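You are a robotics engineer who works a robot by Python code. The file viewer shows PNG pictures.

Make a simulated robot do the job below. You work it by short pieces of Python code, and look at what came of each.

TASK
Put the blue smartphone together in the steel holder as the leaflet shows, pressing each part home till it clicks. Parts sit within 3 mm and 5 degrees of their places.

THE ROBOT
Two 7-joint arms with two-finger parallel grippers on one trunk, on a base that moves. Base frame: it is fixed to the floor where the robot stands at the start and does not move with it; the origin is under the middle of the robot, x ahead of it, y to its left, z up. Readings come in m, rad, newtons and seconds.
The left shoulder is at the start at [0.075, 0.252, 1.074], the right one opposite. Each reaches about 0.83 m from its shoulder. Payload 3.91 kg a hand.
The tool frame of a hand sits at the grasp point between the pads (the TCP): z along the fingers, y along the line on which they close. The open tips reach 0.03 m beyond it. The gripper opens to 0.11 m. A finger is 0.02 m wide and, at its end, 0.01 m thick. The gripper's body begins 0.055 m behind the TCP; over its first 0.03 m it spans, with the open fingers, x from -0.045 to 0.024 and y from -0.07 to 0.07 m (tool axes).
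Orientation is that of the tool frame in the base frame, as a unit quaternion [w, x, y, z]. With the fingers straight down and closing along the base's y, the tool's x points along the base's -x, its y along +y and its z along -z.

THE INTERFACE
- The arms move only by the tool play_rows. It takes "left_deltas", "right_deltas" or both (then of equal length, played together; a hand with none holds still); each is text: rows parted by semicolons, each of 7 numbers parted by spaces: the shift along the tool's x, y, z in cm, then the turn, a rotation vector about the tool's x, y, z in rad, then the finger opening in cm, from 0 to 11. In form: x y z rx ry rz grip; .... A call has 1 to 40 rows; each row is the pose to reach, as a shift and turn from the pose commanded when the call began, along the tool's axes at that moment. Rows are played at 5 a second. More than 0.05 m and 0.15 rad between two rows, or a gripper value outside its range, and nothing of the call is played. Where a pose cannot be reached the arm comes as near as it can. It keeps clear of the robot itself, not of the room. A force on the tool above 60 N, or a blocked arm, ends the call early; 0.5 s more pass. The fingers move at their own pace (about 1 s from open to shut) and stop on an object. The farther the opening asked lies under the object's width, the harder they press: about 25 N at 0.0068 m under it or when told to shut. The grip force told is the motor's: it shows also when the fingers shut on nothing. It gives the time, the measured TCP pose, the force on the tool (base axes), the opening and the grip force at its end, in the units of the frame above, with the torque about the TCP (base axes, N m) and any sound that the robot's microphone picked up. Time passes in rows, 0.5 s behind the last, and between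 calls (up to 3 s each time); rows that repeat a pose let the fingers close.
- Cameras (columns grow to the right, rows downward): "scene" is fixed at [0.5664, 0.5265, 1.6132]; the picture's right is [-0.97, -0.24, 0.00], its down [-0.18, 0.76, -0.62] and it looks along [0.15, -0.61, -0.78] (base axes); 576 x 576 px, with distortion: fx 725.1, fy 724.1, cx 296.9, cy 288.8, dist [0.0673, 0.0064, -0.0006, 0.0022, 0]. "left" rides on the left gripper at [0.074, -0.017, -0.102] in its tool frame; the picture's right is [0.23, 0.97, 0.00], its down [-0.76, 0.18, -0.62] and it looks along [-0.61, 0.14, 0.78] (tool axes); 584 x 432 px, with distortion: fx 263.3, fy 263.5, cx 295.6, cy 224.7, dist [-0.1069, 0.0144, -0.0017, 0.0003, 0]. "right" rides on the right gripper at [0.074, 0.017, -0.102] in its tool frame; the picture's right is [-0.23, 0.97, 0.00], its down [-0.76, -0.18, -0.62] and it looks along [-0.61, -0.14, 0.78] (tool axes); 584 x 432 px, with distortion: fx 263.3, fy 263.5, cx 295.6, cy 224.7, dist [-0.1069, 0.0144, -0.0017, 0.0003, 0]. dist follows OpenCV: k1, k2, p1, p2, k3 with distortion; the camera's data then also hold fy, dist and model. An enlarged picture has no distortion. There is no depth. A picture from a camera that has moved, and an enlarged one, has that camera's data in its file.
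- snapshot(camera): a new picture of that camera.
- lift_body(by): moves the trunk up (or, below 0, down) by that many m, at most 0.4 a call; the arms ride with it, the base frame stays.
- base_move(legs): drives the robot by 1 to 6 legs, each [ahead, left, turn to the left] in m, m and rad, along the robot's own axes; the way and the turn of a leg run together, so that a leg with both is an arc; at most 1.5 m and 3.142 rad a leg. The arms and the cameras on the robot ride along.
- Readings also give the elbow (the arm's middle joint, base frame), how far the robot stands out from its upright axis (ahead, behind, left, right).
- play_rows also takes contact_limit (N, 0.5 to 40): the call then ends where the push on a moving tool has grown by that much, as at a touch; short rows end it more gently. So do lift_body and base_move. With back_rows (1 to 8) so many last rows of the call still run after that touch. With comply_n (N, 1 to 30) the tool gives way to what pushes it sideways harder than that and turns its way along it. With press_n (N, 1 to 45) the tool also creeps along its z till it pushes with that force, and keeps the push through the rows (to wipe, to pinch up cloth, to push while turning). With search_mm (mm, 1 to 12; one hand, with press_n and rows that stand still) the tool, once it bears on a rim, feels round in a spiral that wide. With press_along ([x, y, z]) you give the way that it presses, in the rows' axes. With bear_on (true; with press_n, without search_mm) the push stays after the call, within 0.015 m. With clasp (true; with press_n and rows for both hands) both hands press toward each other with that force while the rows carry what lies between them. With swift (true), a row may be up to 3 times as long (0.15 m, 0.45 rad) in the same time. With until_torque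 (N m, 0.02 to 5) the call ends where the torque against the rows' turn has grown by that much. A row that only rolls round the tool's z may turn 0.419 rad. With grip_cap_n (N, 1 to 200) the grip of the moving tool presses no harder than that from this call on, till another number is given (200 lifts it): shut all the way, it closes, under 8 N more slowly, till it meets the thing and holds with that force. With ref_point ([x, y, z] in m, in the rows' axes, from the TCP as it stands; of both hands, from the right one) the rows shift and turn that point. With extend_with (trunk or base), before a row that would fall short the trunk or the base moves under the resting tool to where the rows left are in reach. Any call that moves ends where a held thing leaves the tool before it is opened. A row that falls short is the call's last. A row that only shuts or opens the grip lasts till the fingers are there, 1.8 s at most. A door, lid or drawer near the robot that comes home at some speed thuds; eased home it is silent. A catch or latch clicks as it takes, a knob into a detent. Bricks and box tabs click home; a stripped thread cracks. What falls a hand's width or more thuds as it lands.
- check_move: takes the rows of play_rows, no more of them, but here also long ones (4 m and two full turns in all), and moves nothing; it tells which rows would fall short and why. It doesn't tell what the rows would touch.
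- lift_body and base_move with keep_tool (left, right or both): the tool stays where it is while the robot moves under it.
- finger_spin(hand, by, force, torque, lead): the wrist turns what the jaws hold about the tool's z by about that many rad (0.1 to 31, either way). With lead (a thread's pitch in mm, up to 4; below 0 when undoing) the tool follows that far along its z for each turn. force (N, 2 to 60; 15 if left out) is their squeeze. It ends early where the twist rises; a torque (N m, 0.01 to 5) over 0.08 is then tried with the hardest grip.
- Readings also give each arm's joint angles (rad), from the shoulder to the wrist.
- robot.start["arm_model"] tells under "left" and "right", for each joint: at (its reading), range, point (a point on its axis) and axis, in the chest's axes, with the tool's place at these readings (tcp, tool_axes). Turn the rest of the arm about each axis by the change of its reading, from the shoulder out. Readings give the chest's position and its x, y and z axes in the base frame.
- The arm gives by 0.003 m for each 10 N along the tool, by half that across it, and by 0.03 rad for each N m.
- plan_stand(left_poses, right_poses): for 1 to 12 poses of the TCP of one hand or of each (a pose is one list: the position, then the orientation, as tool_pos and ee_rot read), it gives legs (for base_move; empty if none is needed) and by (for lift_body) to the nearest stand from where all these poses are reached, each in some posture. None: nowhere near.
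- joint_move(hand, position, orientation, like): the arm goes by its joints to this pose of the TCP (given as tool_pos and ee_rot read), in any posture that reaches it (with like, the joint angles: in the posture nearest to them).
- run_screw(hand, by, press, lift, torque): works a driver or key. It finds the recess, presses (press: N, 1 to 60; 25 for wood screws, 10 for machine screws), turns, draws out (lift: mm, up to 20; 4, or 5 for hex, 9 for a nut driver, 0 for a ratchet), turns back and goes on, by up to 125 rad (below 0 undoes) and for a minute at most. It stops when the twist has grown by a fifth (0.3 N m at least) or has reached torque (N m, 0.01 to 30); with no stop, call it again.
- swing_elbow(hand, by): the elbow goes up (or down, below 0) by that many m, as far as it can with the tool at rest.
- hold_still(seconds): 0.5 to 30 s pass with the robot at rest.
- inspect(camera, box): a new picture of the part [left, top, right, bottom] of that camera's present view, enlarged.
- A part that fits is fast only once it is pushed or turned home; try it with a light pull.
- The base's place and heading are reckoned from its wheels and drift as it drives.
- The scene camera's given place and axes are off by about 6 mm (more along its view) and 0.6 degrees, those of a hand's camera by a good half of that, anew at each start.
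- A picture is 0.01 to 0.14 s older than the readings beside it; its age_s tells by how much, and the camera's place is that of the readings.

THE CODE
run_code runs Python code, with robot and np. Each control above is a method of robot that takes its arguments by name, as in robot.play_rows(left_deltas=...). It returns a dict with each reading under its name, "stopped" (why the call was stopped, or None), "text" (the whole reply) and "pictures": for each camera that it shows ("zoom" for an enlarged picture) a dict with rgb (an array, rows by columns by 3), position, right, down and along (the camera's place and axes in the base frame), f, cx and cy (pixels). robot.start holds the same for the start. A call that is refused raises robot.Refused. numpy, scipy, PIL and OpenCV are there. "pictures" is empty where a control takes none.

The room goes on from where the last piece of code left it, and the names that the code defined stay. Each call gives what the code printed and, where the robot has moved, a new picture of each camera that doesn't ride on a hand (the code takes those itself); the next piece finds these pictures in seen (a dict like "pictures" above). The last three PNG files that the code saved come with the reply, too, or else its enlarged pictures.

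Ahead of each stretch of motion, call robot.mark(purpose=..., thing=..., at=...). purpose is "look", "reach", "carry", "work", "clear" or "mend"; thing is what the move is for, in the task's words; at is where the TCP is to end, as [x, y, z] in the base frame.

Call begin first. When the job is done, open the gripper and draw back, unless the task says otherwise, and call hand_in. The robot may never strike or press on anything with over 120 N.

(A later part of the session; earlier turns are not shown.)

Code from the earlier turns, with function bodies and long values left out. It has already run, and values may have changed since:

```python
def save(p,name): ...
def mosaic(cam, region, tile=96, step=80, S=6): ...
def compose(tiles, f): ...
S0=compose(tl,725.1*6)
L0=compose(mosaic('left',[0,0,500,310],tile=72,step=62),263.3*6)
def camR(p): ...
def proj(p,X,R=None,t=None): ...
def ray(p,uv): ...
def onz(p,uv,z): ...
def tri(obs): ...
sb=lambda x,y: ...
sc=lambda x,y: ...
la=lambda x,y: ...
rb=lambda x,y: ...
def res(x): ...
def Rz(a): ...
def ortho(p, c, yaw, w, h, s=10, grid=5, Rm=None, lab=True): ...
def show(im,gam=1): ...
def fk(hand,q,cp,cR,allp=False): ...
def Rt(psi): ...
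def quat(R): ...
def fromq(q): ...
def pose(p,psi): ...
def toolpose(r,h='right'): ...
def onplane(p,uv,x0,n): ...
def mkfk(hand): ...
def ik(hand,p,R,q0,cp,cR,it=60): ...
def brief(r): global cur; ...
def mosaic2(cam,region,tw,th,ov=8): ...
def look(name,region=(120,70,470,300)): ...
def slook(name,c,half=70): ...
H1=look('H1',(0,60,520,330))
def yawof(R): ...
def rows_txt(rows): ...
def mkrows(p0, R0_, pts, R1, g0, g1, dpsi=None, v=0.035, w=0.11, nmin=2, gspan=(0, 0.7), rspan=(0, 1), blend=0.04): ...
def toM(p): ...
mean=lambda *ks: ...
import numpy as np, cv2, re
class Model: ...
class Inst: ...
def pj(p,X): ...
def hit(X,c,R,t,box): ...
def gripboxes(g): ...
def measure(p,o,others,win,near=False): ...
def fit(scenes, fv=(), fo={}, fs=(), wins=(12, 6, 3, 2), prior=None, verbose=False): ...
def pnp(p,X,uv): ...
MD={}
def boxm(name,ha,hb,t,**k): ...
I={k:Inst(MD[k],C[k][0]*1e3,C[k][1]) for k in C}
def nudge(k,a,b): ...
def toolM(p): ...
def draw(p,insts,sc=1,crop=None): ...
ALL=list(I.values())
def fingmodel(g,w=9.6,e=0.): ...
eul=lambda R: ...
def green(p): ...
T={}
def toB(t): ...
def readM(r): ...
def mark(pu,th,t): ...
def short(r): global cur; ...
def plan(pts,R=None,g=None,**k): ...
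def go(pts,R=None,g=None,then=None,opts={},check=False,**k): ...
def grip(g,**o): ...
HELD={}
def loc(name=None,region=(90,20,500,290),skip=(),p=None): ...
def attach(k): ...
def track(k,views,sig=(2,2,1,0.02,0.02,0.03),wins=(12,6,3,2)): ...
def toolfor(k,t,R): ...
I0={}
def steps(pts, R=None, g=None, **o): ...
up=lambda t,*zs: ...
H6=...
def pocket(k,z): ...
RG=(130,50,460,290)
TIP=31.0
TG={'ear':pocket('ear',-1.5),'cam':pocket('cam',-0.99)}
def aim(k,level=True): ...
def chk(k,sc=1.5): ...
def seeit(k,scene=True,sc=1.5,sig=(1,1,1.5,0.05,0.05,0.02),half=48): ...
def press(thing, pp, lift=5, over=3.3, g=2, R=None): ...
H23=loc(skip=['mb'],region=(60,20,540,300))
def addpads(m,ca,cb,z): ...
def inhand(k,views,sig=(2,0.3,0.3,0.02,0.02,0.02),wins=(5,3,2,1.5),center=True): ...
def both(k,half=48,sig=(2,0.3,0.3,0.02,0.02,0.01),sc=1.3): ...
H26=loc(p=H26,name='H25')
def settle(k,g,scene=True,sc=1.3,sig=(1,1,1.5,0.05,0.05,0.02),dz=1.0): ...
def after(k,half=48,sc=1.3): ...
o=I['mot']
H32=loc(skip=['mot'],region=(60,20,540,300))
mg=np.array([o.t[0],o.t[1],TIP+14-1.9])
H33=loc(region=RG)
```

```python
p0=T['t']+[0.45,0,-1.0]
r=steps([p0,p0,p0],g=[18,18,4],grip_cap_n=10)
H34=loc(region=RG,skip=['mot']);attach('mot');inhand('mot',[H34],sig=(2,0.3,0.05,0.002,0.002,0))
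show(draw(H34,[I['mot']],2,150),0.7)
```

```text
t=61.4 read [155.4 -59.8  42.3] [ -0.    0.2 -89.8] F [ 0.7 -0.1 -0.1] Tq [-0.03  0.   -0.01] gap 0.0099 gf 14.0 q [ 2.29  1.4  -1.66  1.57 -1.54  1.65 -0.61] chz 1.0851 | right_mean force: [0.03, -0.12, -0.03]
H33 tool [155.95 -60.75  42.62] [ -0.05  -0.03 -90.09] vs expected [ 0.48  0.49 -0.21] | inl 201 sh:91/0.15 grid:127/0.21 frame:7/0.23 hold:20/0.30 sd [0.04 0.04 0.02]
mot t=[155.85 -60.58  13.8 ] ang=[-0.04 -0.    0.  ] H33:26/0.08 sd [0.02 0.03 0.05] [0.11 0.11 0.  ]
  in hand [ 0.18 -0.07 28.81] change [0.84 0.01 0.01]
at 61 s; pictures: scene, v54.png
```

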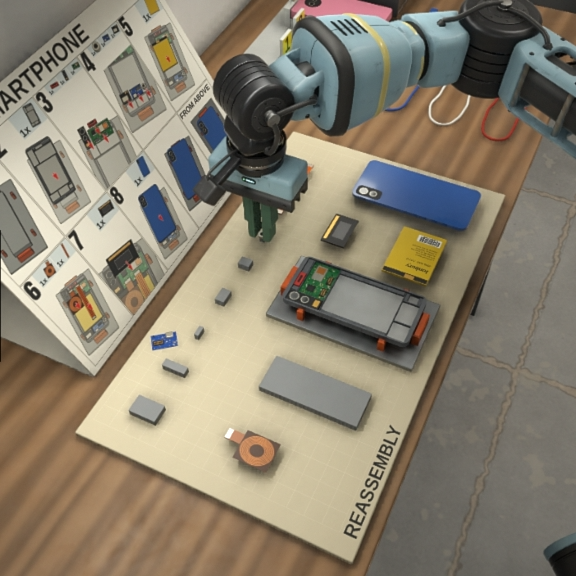

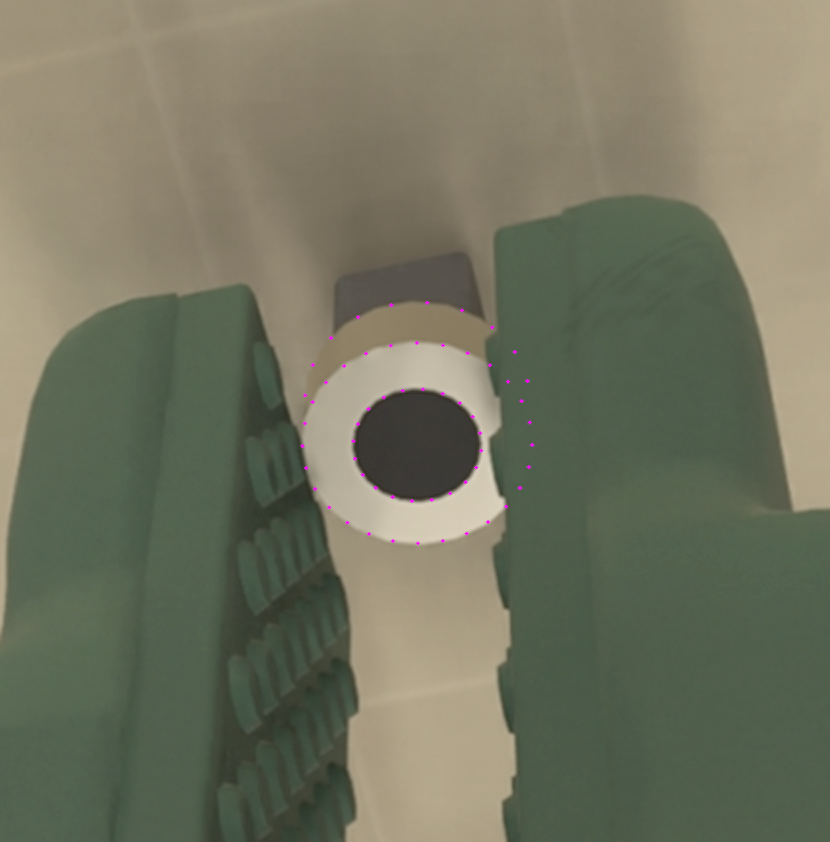

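```python
TG['mot']=pocket('mot',-1.6)
t,R=aim('mot');print(t,eul(R))
mark('carry','vibration motor',t+[0,0,3.8])
go([T['t']+[0,0,42],t+[0,0,28],t+[0,0,8.5]],R,blend=0.025,v=0.032,check=True)
H35=both('mot',sig=(2,0.3,0.3,0.03,0.03,0),sc=2)
```

```text
[-65.0392 -30.7714  57.3984] [  0.       0.     -90.2133]
t=64.1 read [-65.8 -31.8  66.2] [ -0.    0.2 -89.8] F [-0.3  0.6 -0.5] Tq [-0.03  0.02 -0.02] gap 0.0098 gf 13.7 q [ 2.28  1.55 -1.51  2.39 -1.4   1.72  0.08] chz 1.0851 | 
H34 tool [-65.9  -30.86  66.17] [ -0.1   -0.02 -90.13] vs expected [-0.86 -0.09  0.28] | inl 453 cam:9/1.67 sh:82/0.22 bat:52/0.11 grid:48/0.19 frame:309/0.15 hold:40/0.43 sd [0.03 0.02 0.02]
mot t=[-66.04 -30.66  37.32] ang=[-0.55  0.32 -0.04] H34:24/0.07 sd [0.04 0.13 0.23] [0.38 0.84 0.  ]
  in hand [ 0.21 -0.09 28.86] change [ 0.03 -0.02  0.04]
  off target [-0.93 -0.07  8.73] [-0.55  0.34  0.08]
at 64 s; pictures: scene, v55.png, v56.png
```

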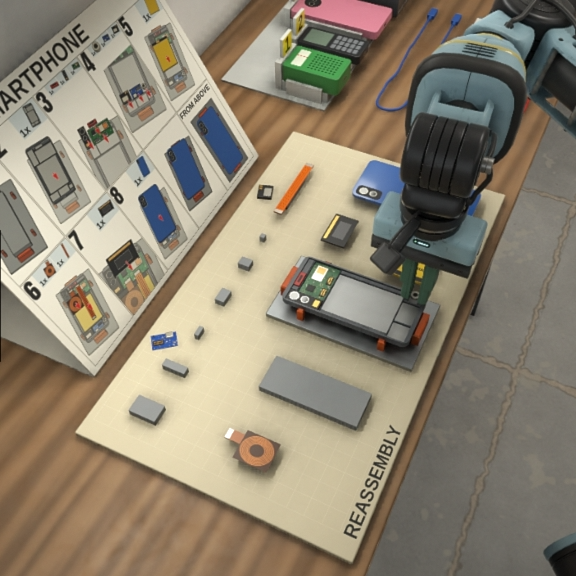

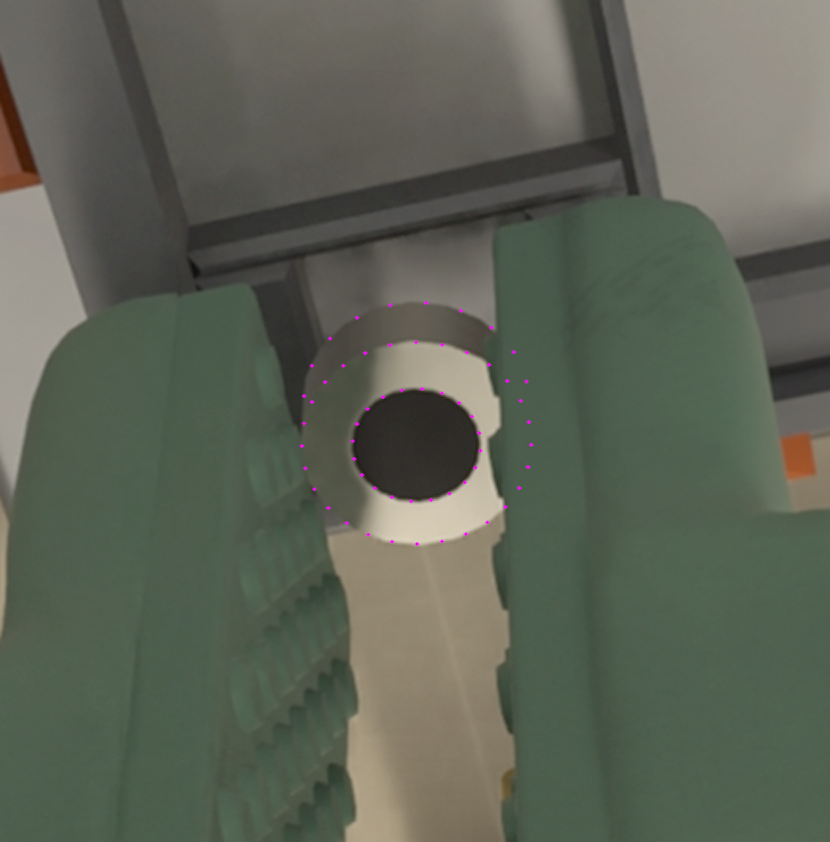

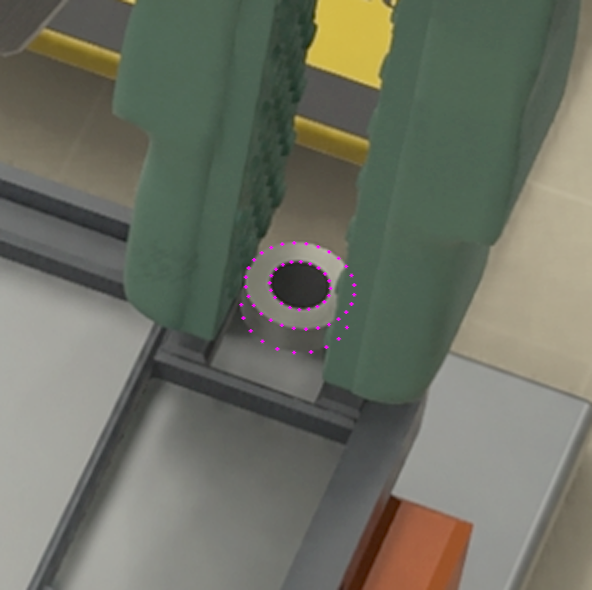

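```python
t,R=aim('mot');R=T['R'];t=TG['mot']-R@HELD['mot'][0]
z0=I['frame'].t[2]+TIP+0.0-t[2]
r=steps(up(t+[-0.15,0.2,0],7.5,5.5,z0,z0),R)
H36=chk('mot',2)
```

```text
t=65.2 read [-65.2 -30.5  60.3] [ -0.    0.2 -89.8] F [1.1 0.1 0.6] Tq [-0.03 -0.02 -0.02] gap 0.0098 gf 13.6 q [ 2.27  1.55 -1.52  2.39 -1.42  1.71  0.07] chz 1.0851 | 
H35 tool [-64.58 -30.62  60.67] [ -0.03   0.02 -90.1 ] vs expected [ 0.54 -0.03 -0.54] | inl 275 bat:46/0.11 grid:39/0.13 frame:181/0.08 hold:22/0.08 sd [0.04 0.03 0.03]
mot t=[-64.68 -30.42  31.82] ang=[-0.52  0.24 -0.01] H35:27/0.09 sd [0.02 0.01 0.01] [0.11 0.11 0.57]
  in hand [ 0.19 -0.08 28.86] change [-0.02  0.01 -0.  ]
  off target [0.43 0.16 3.23] [-0.52  0.27  0.12]
at 65 s; pictures: scene, v57.png
```

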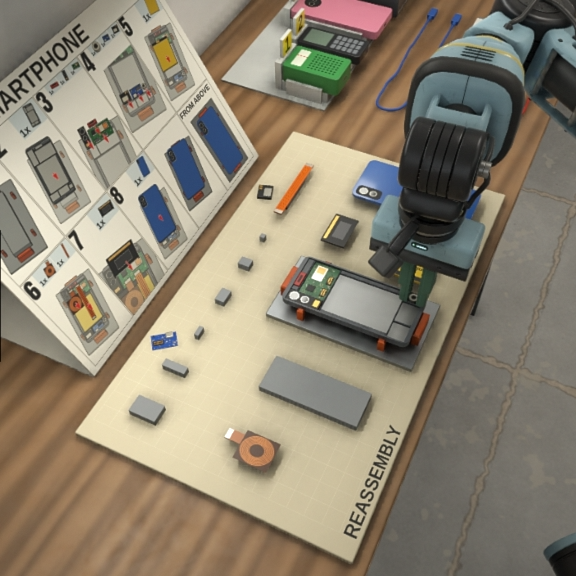

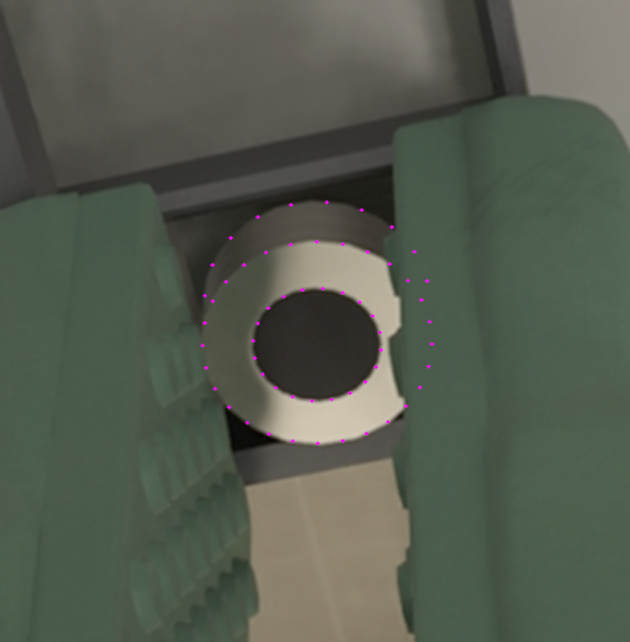

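```python
m=MD['mot'];m.tag=np.where(np.abs(m.F).sum(1)>0,'bot','top')
H37=settle('mot',15,sc=2,sig=(1,1,1.5,0.1,0.1,0))
```

```text
t=65.5 read [-65.2 -30.5  60.3] [ -0.    0.2 -89.8] F [-0.2  0.9  0.1] Tq [-0.   -0.03  0.01] gap 0.0149 gf 0.1 q [ 2.27  1.55 -1.52  2.39 -1.42  1.71  0.07] chz 1.0851 | right_mean force: [0.22, 0.33, 0.0]
H36 tool [-64.6  -30.66  60.69] [ -0.02   0.02 -90.1 ] vs expected [-0.02 -0.04  0.01] | inl 263 bat:42/0.37 grid:42/0.13 frame:185/0.09 hold:22/0.08 sd [0.04 0.03 0.03]
mot t=[-65.04 -30.57  29.63] ang=[-0.49  0.03 -0.13] H36:49/0.21 SH36:3/0.38 sd [0.04 0.15 0.28] [0.39 0.53 0.  ]
  off target [0.07 0.01 1.05] [-0.49  0.06  0.  ]
at 66 s; pictures: scene, v58.png, v59.png
```

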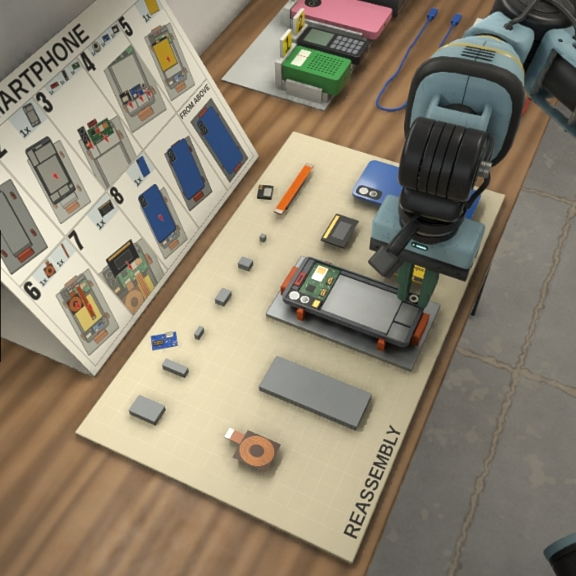

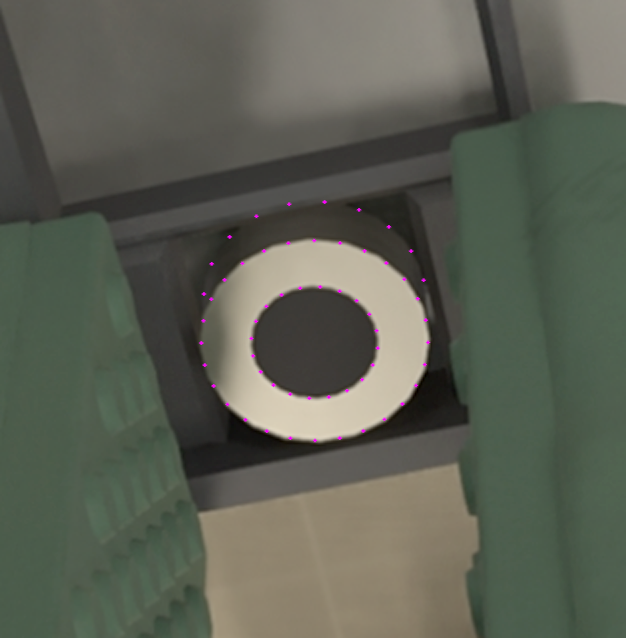

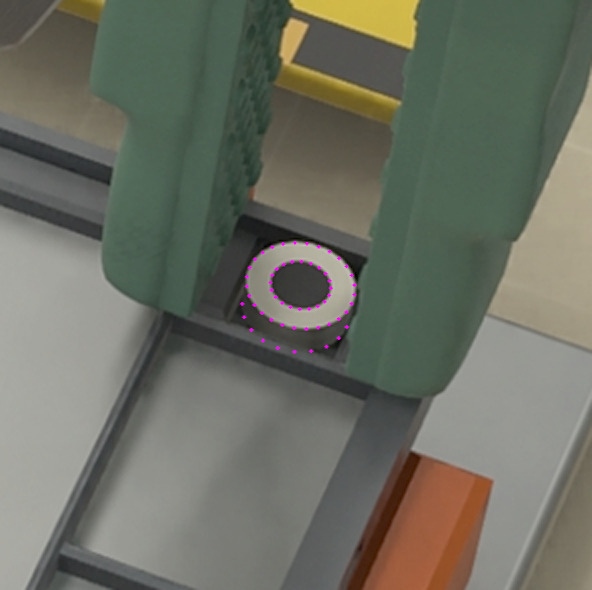

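```python
TIP=30.6
r=press('vibration motor',TG['mot']+[0.5,6.2,TIP],lift=4.5,R=Rt(-90.12))
H38=after('mot',sc=2)
```

```text
t=68.0 read [-65.7 -25.4  59.7] [  0.1   0.2 -89.8] F [ 0.9 -0.5  8.6] Tq [-0.09  0.    0.01] gap 0.0 gf 0.7 q [ 2.26  1.53 -1.51  2.39 -1.42  1.7   0.09] chz 1.0852 | heard: snap
H37 tool [-65.14 -24.29  58.89] [  0.04   0.01 -90.05] vs expected [-0.52  0.09  0.01] | inl 305 bat:51/0.13 grid:29/0.12 frame:205/0.10 hold:28/0.07 sd [0.04 0.03 0.03]
mot t=[-65.08 -30.58  29.11] ang=[-0.49  0.03 -0.13]  sd [1. 1. 1.] [1.15 1.15 0.57]
  off target [0.04 0.01 0.52] [-0.49  0.06  0.  ]
at 68 s; pictures: scene, v60.png, v61.png
```

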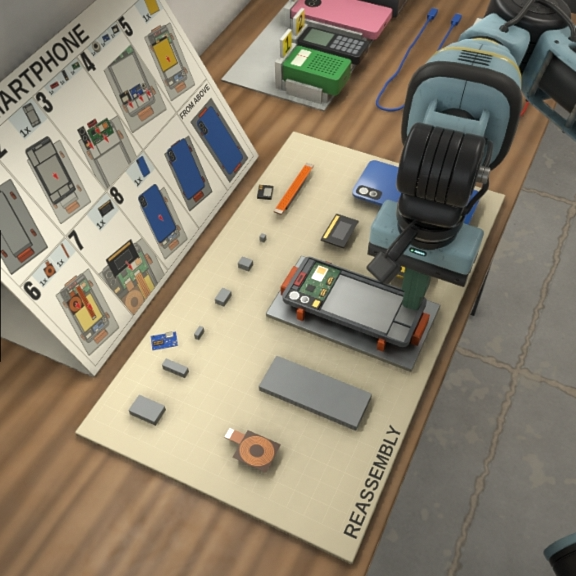

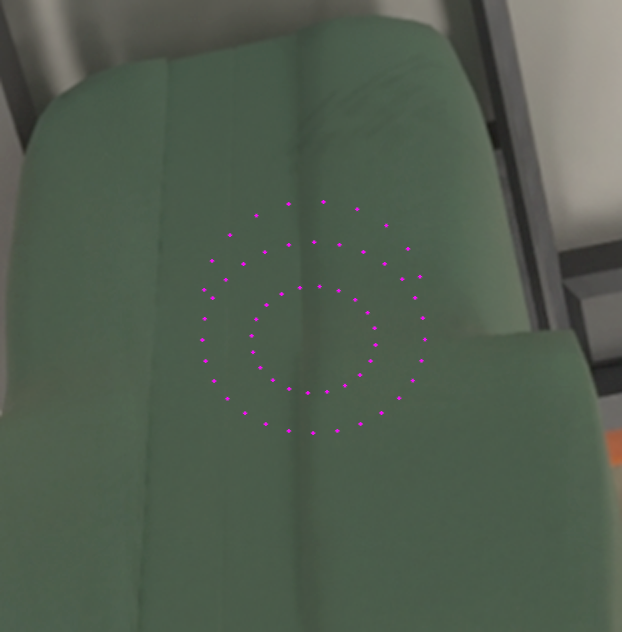

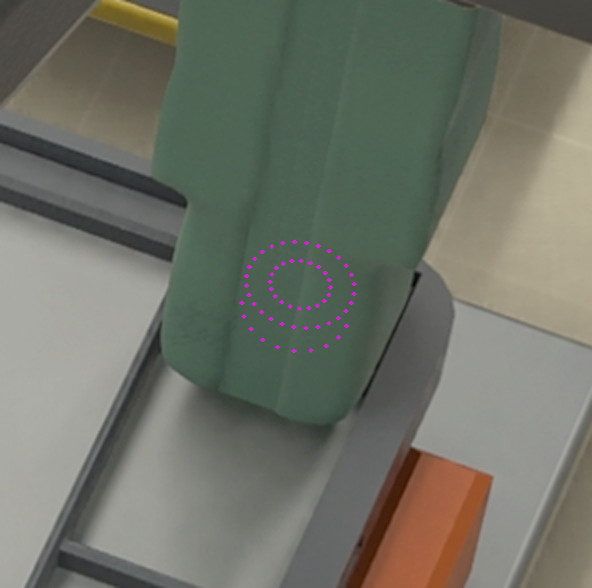

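```python
I['mot'].t=TG['mot'].copy();I['mot'].R=I['frame'].R.copy();MD['mot'].W=np.where(MD['mot'].tag=='bot',0,1.)
k_=2300/1600
a1=tri([(S0,np.array([1025,651])*k_),(L0,la(519,1358)[1])])*1e3;a2=tri([(S0,np.array([872,403])*k_),(L0,la(314,1644)[1])])*1e3
sl=(a2[0]-a1[0])/(a2[2]-a1[2]);print(a1,a2,'leaflet a at z=85:',a1[0]+sl*(85-a1[2]))
o=I['sub'];sg=o.t+o.R@[1.3,0,0];sg[2]=TIP
if a1[0]+sl*(85-a1[2])>270:
    mark('reach','blue charging board',sg)
    go([T['t']+[0,0,30],sg+[0,0,50],sg+[0,0,10]],o.ang()[2]-180,41,w=0.14,gspan=(0.2,0.8),blend=0.03,check=True)
    H39=loc(skip=['sub'],region=(60,20,540,300))
    show(draw(H39,[o],2.5,80),0.7);show(np.hstack([ortho(p,o.t/1e3,np.radians(o.ang()[2]),40,30,20,grid=2) for p in (H39,S0)]),0.7)
```

```text
[ 244.0558 -189.7283    8.8342] [ 296.4545 -190.9593   97.1057] leaflet a at z=85: 289.26842209328646
t=71.2 read [189.4 137.9  40.1] [ -0.   -0.2 -51.7] F [-0.5 -0.7 -0.2] Tq [0.03 0.04 0.02] gap 0.0394 gf 0.2 q [ 2.16  0.81 -1.53  1.02 -1.58  1.65 -1.23] chz 1.085 | 
H38 tool [190.26 136.36  41.02] [ -0.1   -0.08 -52.08] vs expected [0.67 0.94 0.42] | inl 240 cam:40/0.20 grid:195/0.21 frame:25/0.19 hold:24/0.24 sd [0.03 0.02 0.02]
at 71 s; pictures: scene, v62.png, v63.png
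```

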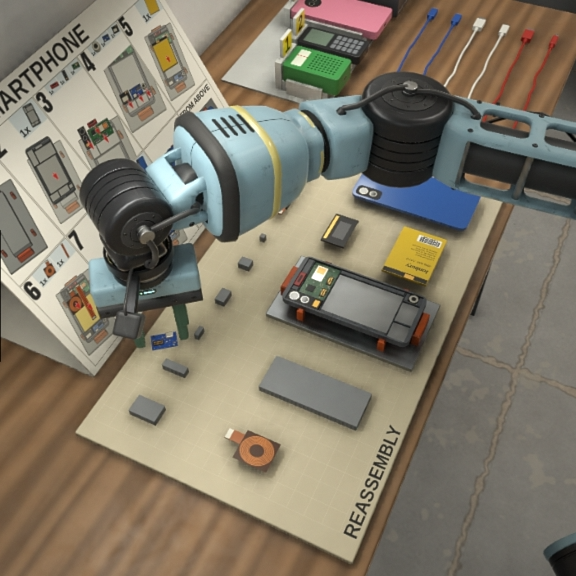

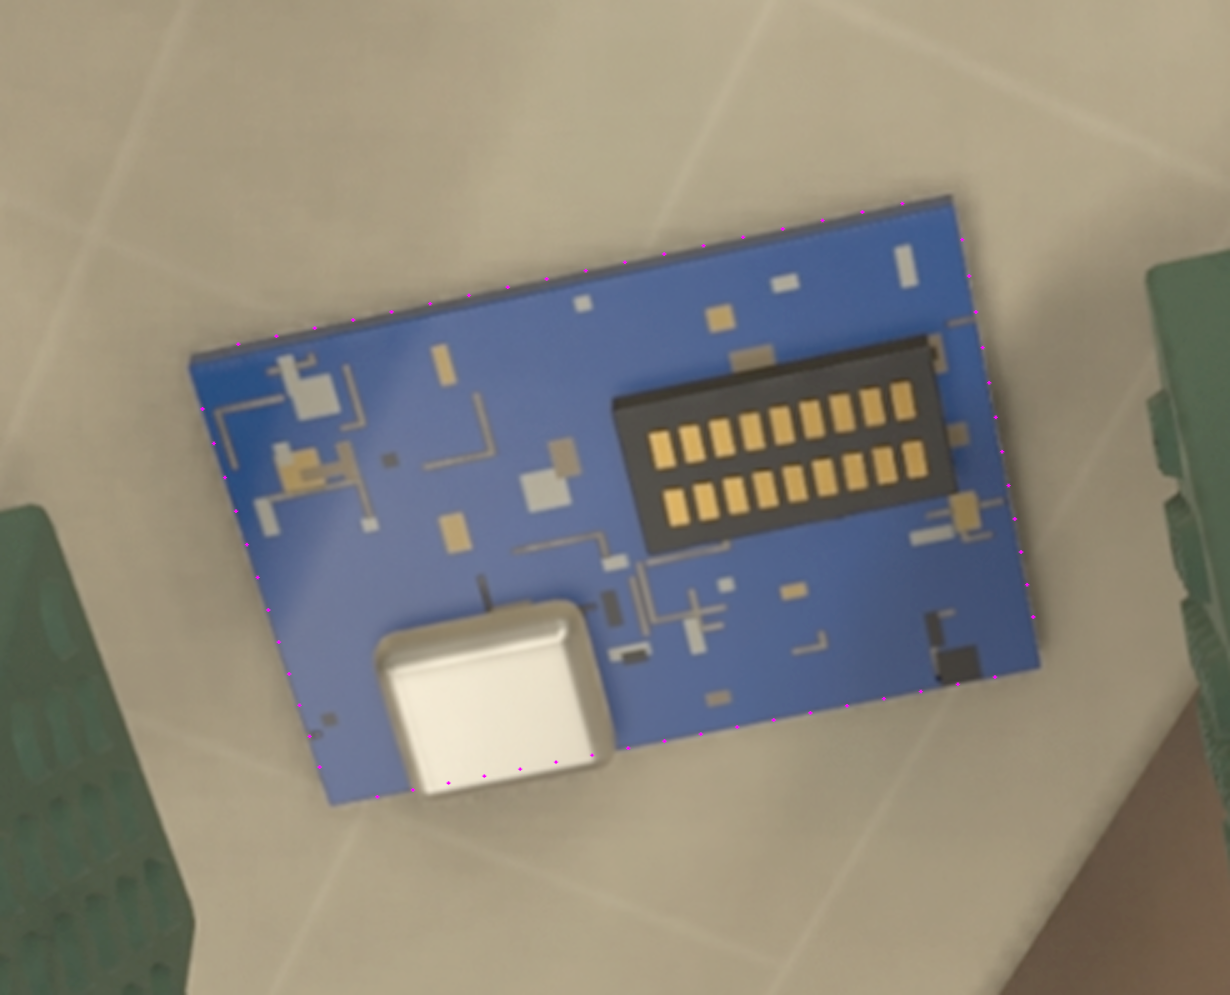

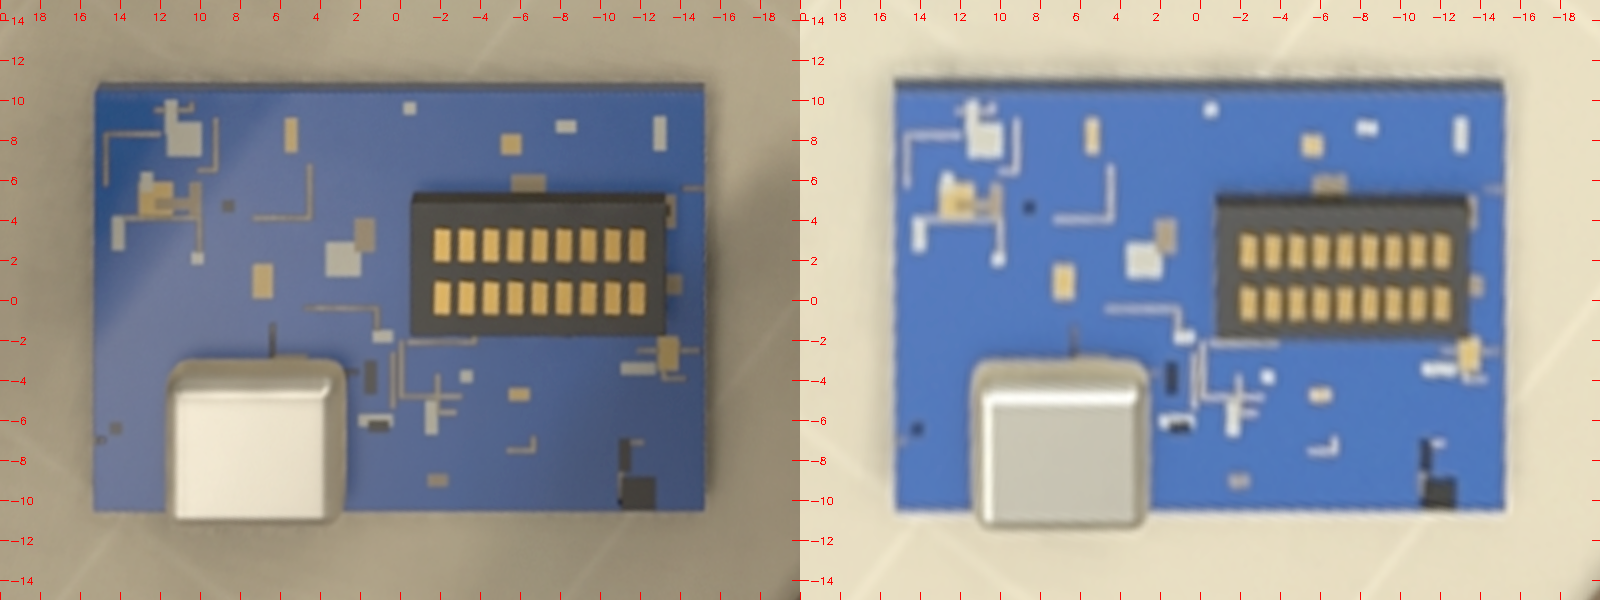

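```python
m=boxm('sub',10.5,15.24,1.0,ka=2.05,kb=-7.12,kz=1.3,pr=1.31,pp=1.21,pl=0.8,pw=0.39)
addpads(m,'ka','kb','kz');m.sig={'th':0.05};m.selfocc=[(-11,-3,2,11.5,0.3,2.8)];m.done(MD['sub'].occ);MD['sub']=m;o=I['sub'];o.m=m;o.t[2]=0.9
_=fit([(H39,[o],list(I.values())),(S0,[o],ALL)],fo={o:[1,1,0.05,0,0,0.01]},fs=[m],wins=(3,2,1.5,1.5),verbose=True);print(o,{a:round(b,2) for a,b in m.par.items()})
m=MD['mb'];m.par.update(kb1=14.95,kb2=-5.1,pw=0.39,pl=0.8);m.par0=dict(m.par);m.sig={k:0.005 for k in m.par if k[0] not in 'kp'}
_=fit([(H23,[I0['mb']],[]),(S0,[I0['mb']],[]),(H6,[I0['mb']],[])],fs=[m],wins=(2,1.5,1.5),verbose=True);print({a:round(b,2) for a,b in m.par.items()})
sg=o.t+o.R@[1.3,0,0];sg[2]=30.4
r=steps(up(sg,7,3,0.7,-0.6,-0.6),Rt(o.ang()[2]-180),g=[39,36,36,36,36])
cmd=T['t'].copy();H40=loc(region=RG)
show(draw(H40,[o],2,150),0.7)
```

```text
H38 sub:125/0.06
S0 sub:126/0.10
sub t=[190.31 134.41   0.92] ang=[ -0.    -0.   127.62] {'ha': 10.49, 'hb': 15.25, 'th': 1.0, 'ka': 2.27, 'kb': -7.13, 'kz': 1.49, 'pr': 1.3, 'pp': 1.2, 'pl': 0.78, 'pw': 0.37}
H22 mb:339/0.08
S0 mb:307/0.14
H6 mb:281/0.13
{'ha': 16.75, 'hb': 26.31, 'th': 1.01, 'o0': -0.55, 'o1': 9.61, 'o2': -20.11, 'o3': -9.96, 'oz': 1.38, 'c0': -2.5, 'c1': 11.66, 'c2': -22.13, 'c3': 0.5, 'cz': 0.97, 'ka': -11.51, 'kb1': 14.96, 'kb2': -5.1, 'kz': 1.47, 'pr': 1.3, 'pp': 1.2, 'pl': 0.78, 'pw': 0.37}
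t=72.4 read [186.4 135.2  31.1] [  0.    0.  -52.3] F [0.4 1.5 1.6] Tq [ 0.05  0.03 -0.02] gap 0.0354 gf 0.0 q [ 2.14  0.82 -1.53  1.04 -1.59  1.63 -1.22] chz 1.085 | 
H39 tool [188.68 135.07  30.43] [ -0.01  -0.09 -52.63] vs expected [-0.84 -0.38  0.63] | inl 225 sub:125/0.10 grid:112/0.22 sd [0.05 0.03 0.02]
at 72 s; pictures: scene, v64.png
```

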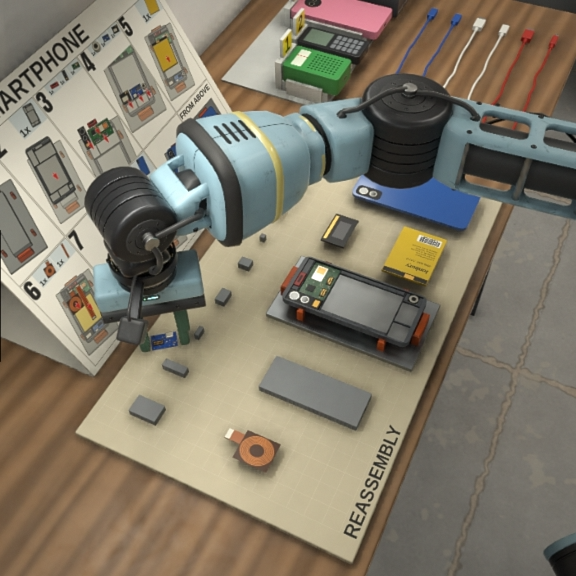

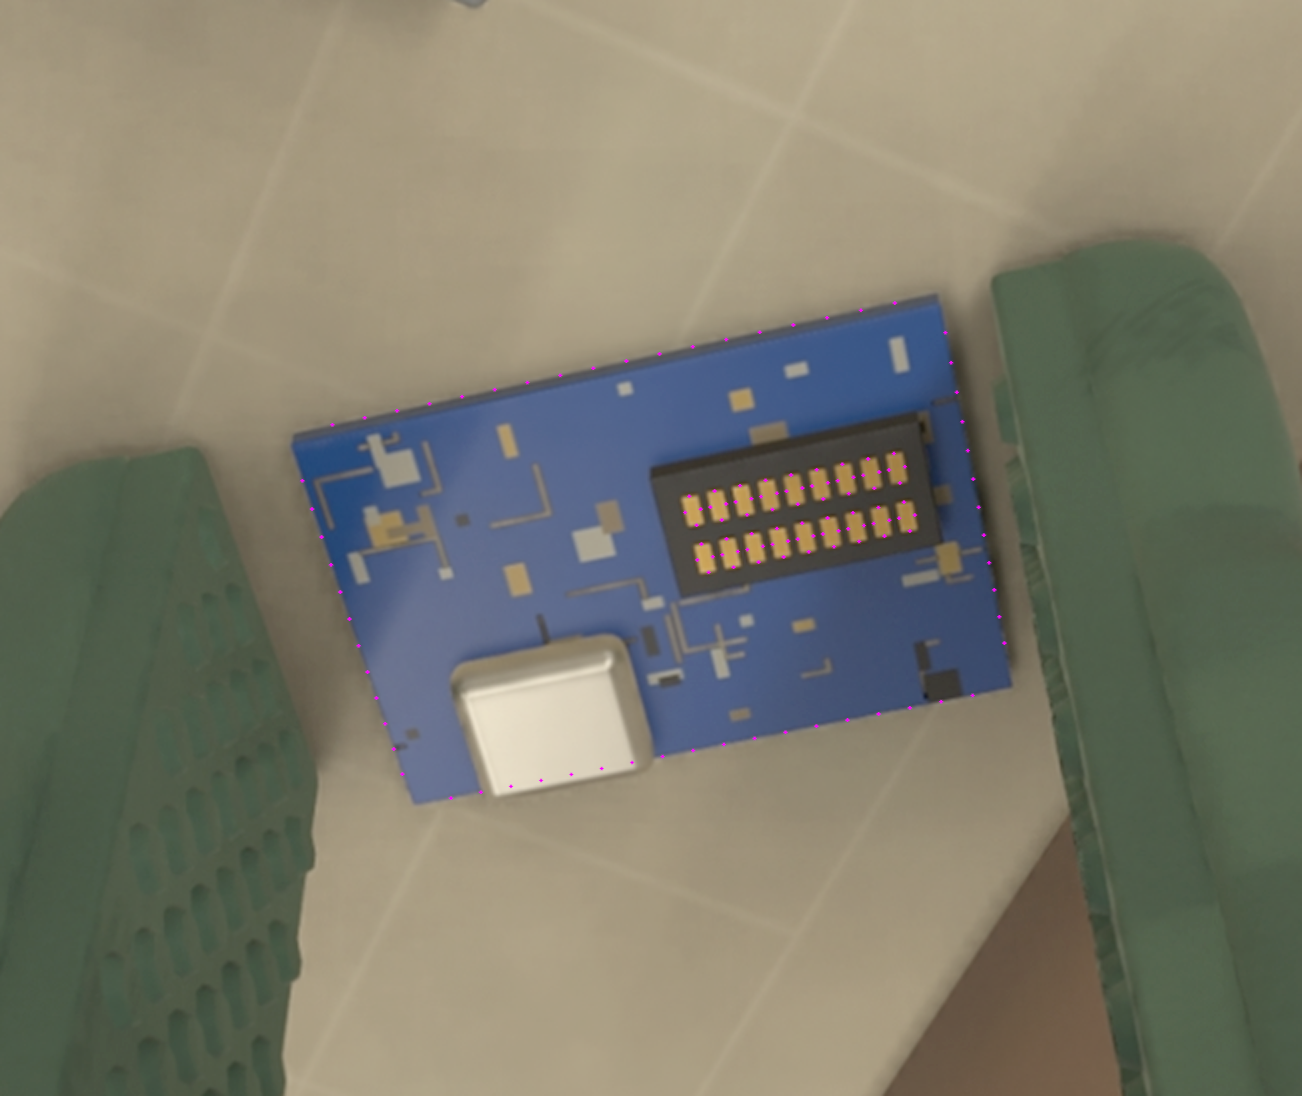

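```python
r=grip(23.5,grip_cap_n=10)
H41=loc(region=RG,skip=['sub']);attach('sub');inhand('sub',[H41],sig=(2,0.3,0.1,0.02,0.02,0.02))
TG['sub']=pocket('sub',-4.55);t,R=aim('sub');print(t,eul(R))
if 0.029<r['right_finger_gap']<0.031:
    mark('carry','blue charging board',t+[0,0,4.2])
    r=steps(up(T['t'],2,5))
    H42=loc(region=RG);track('sub',[H42],sig=(2,0.3,0.3,0.03,0.03,0.02),wins=(5,3,2,1.5))
    show(draw(H42,[I['sub']],2,150),0.7)
else: show(draw(H41,[I['sub']],2,150),0.7)
```

```text
t=73.0 read [186.1 135.   31.1] [  0.    0.  -52.3] F [0.  0.3 2.7] Tq [ 0.02  0.02 -0.02] gap 0.0298 gf 9.4 q [ 2.14  0.82 -1.53  1.04 -1.59  1.63 -1.21] chz 1.085 | right_mean force: [0.37, 0.08, 2.42]
H40 tool [188.39 134.84  30.43] [ -0.02  -0.09 -52.66] vs expected [-0.29 -0.23  0.  ] | inl 110 grid:118/0.21 sd [0.06 0.03 0.02]
sub t=[189.22 133.59   0.95] ang=[ -0.13   0.1  127.54] H40:100/0.07 sd [0.04 0.05 0.09] [0.37 0.45 0.31]
  in hand [-1.44 -0.09 29.48] change [ 0.01 -0.01 -0.03]
[-63.6115  -7.8799  55.1196] [  0.       0.     179.6788]
t=73.9 read [187.  133.6  35.1] [  0.    0.  -52.3] F [-1.3 -0.   0.4] Tq [ 0.01 -0.01  0.01] gap 0.0298 gf 9.6 q [ 2.15  0.82 -1.53  1.04 -1.59  1.64 -1.22] chz 1.085 | 
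H41 tool [188.86 134.76  34.71] [ -0.03  -0.09 -52.64] vs expected [ 0.47 -0.08 -0.72] | inl 120 grid:129/0.17 sd [0.06 0.03 0.03]
sub t=[189.69 133.49   5.21] ang=[ -0.     0.03 127.49] H41:100/0.07 sd [0.06 0.1  0.19] [0.41 0.5  0.33]
  in hand [-1.46 -0.1  29.51] change [-0.02 -0.01  0.02]
at 74 s; pictures: scene, v65.png
```

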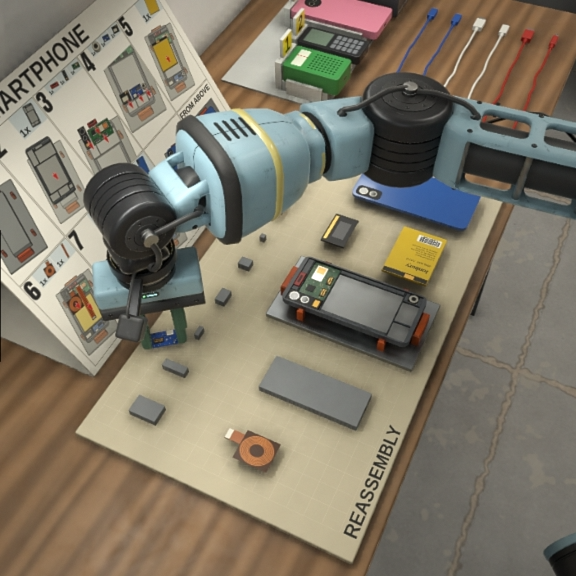

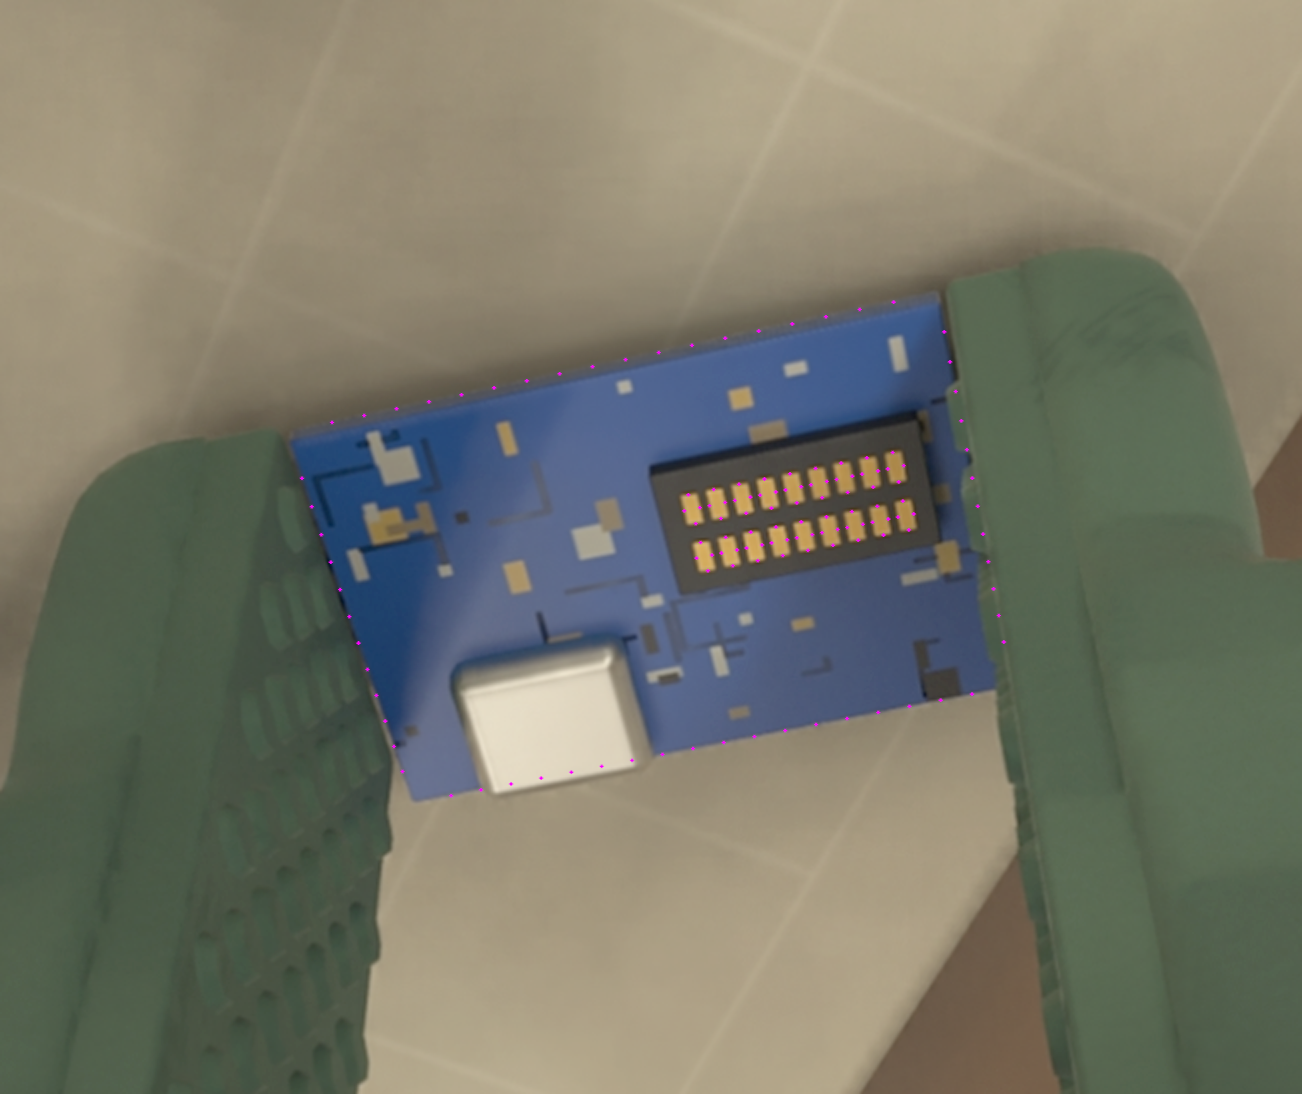

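```python
t,R=aim('sub')
go([T['t']+[0,0,48],t+[0,0,30],t+[0.2,0,9]],R,dpsi=-128,w=0.14,blend=0.03,v=0.032,check=True)
H43=both('sub',sig=(2,0.3,0.1,0.01,0.01,0.005),sc=2)
```

```text
t=78.5 read [-63.3  -7.   62.2] [   0.    -0.1 -179.8] F [-0.8 -0.6 -0.6] Tq [-0.01 -0.    0.  ] gap 0.0298 gf 9.2 q [ 2.2   1.47 -1.44  2.35 -1.41  1.71  1.69] chz 1.0849 | 
H42 tool [-63.32  -8.32  63.81] [ -0.1   -0.17 179.93] vs expected [ 0.08 -0.43 -0.33] | inl 408 bat:156/0.31 grid:107/0.24 frame:209/0.17 hold:32/0.07 sd [0.03 0.01 0.01]
sub t=[-64.76  -8.18  34.34] ang=[0.17 0.26 0.01] H42:100/0.05 SH42:1/0.14 sd [0.05 0.02 0.08] [0.32 0.13 0.17]
  in hand [-1.36 -0.09 29.48] change [ 0.11  0.01 -0.03]
  off target [ 0.29 -0.4   8.7 ] [0.17 0.29 0.14]
at 79 s; pictures: scene, v66.png, v67.png
```

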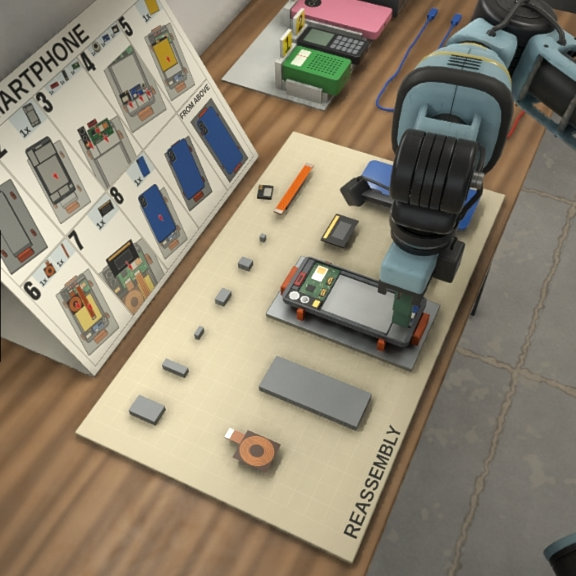

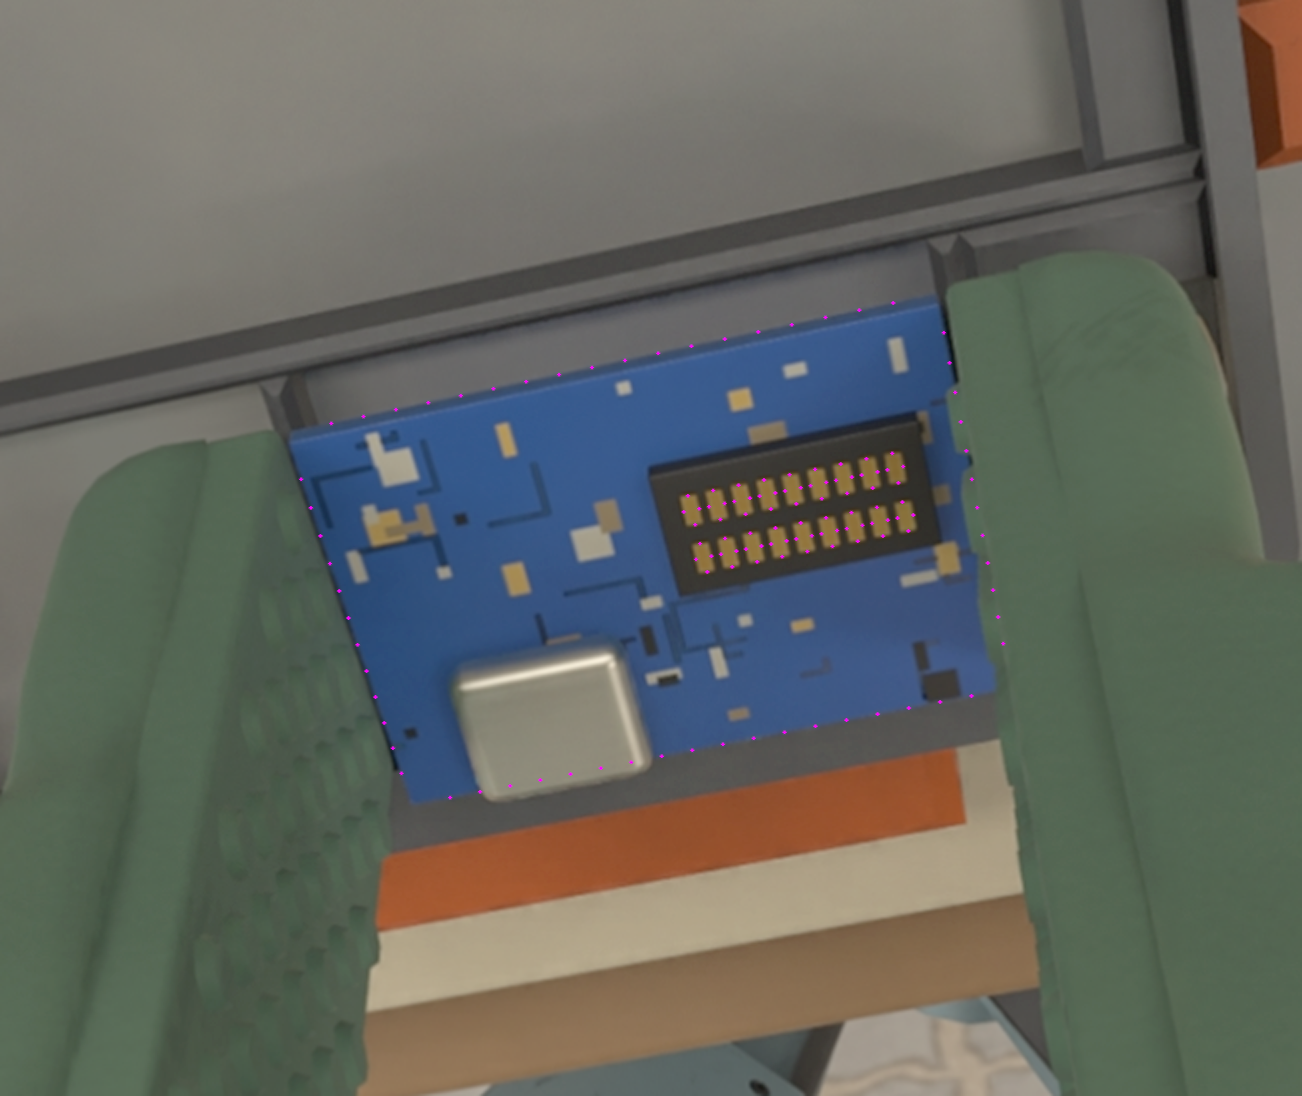

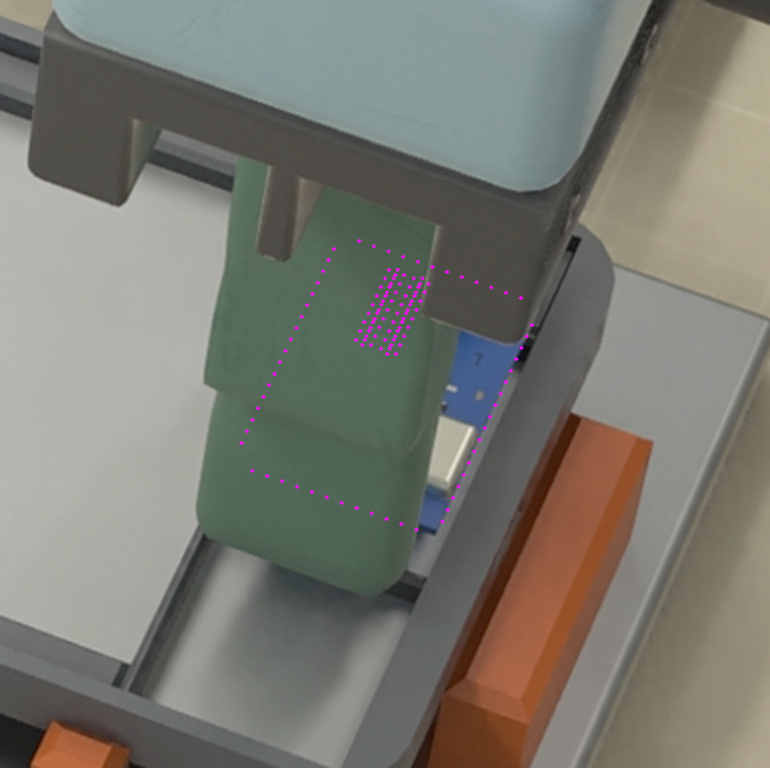

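```python
R=T['R'];t=TG['sub']-R@HELD['sub'][0]
z0=59.5-t[2]
r=steps(up(t+[0.35,-0.15,0],7.5,5.8,z0,z0),R)
H44=chk('sub',2)
```

```text
t=79.5 read [-63.5  -8.1  60.3] [   0.    -0.1 -179.9] F [-0.2 -0.2  0.4] Tq [0.03 0.01 0.02] gap 0.0298 gf 9.7 q [ 2.19  1.47 -1.44  2.36 -1.43  1.7   1.69] chz 1.0849 | 
H43 tool [-63.42  -8.51  58.99] [ -0.11  -0.22 179.78] vs expected [-0.16 -0.44 -0.51] | inl 308 bat:103/0.24 grid:59/0.17 frame:162/0.21 hold:32/0.15 sd [0.04 0.02 0.02]
sub t=[-64.93  -8.35  29.52] ang=[ 0.17  0.36 -0.09] H43:99/0.10 sd [0.01 0.01 0.01] [0.11 0.08 0.12]
  in hand [-1.4  -0.1  29.48] change [-0.04 -0.01 -0.  ]
  off target [ 0.12 -0.57  3.88] [0.18 0.39 0.04]
at 79 s; pictures: scene, v68.png
```

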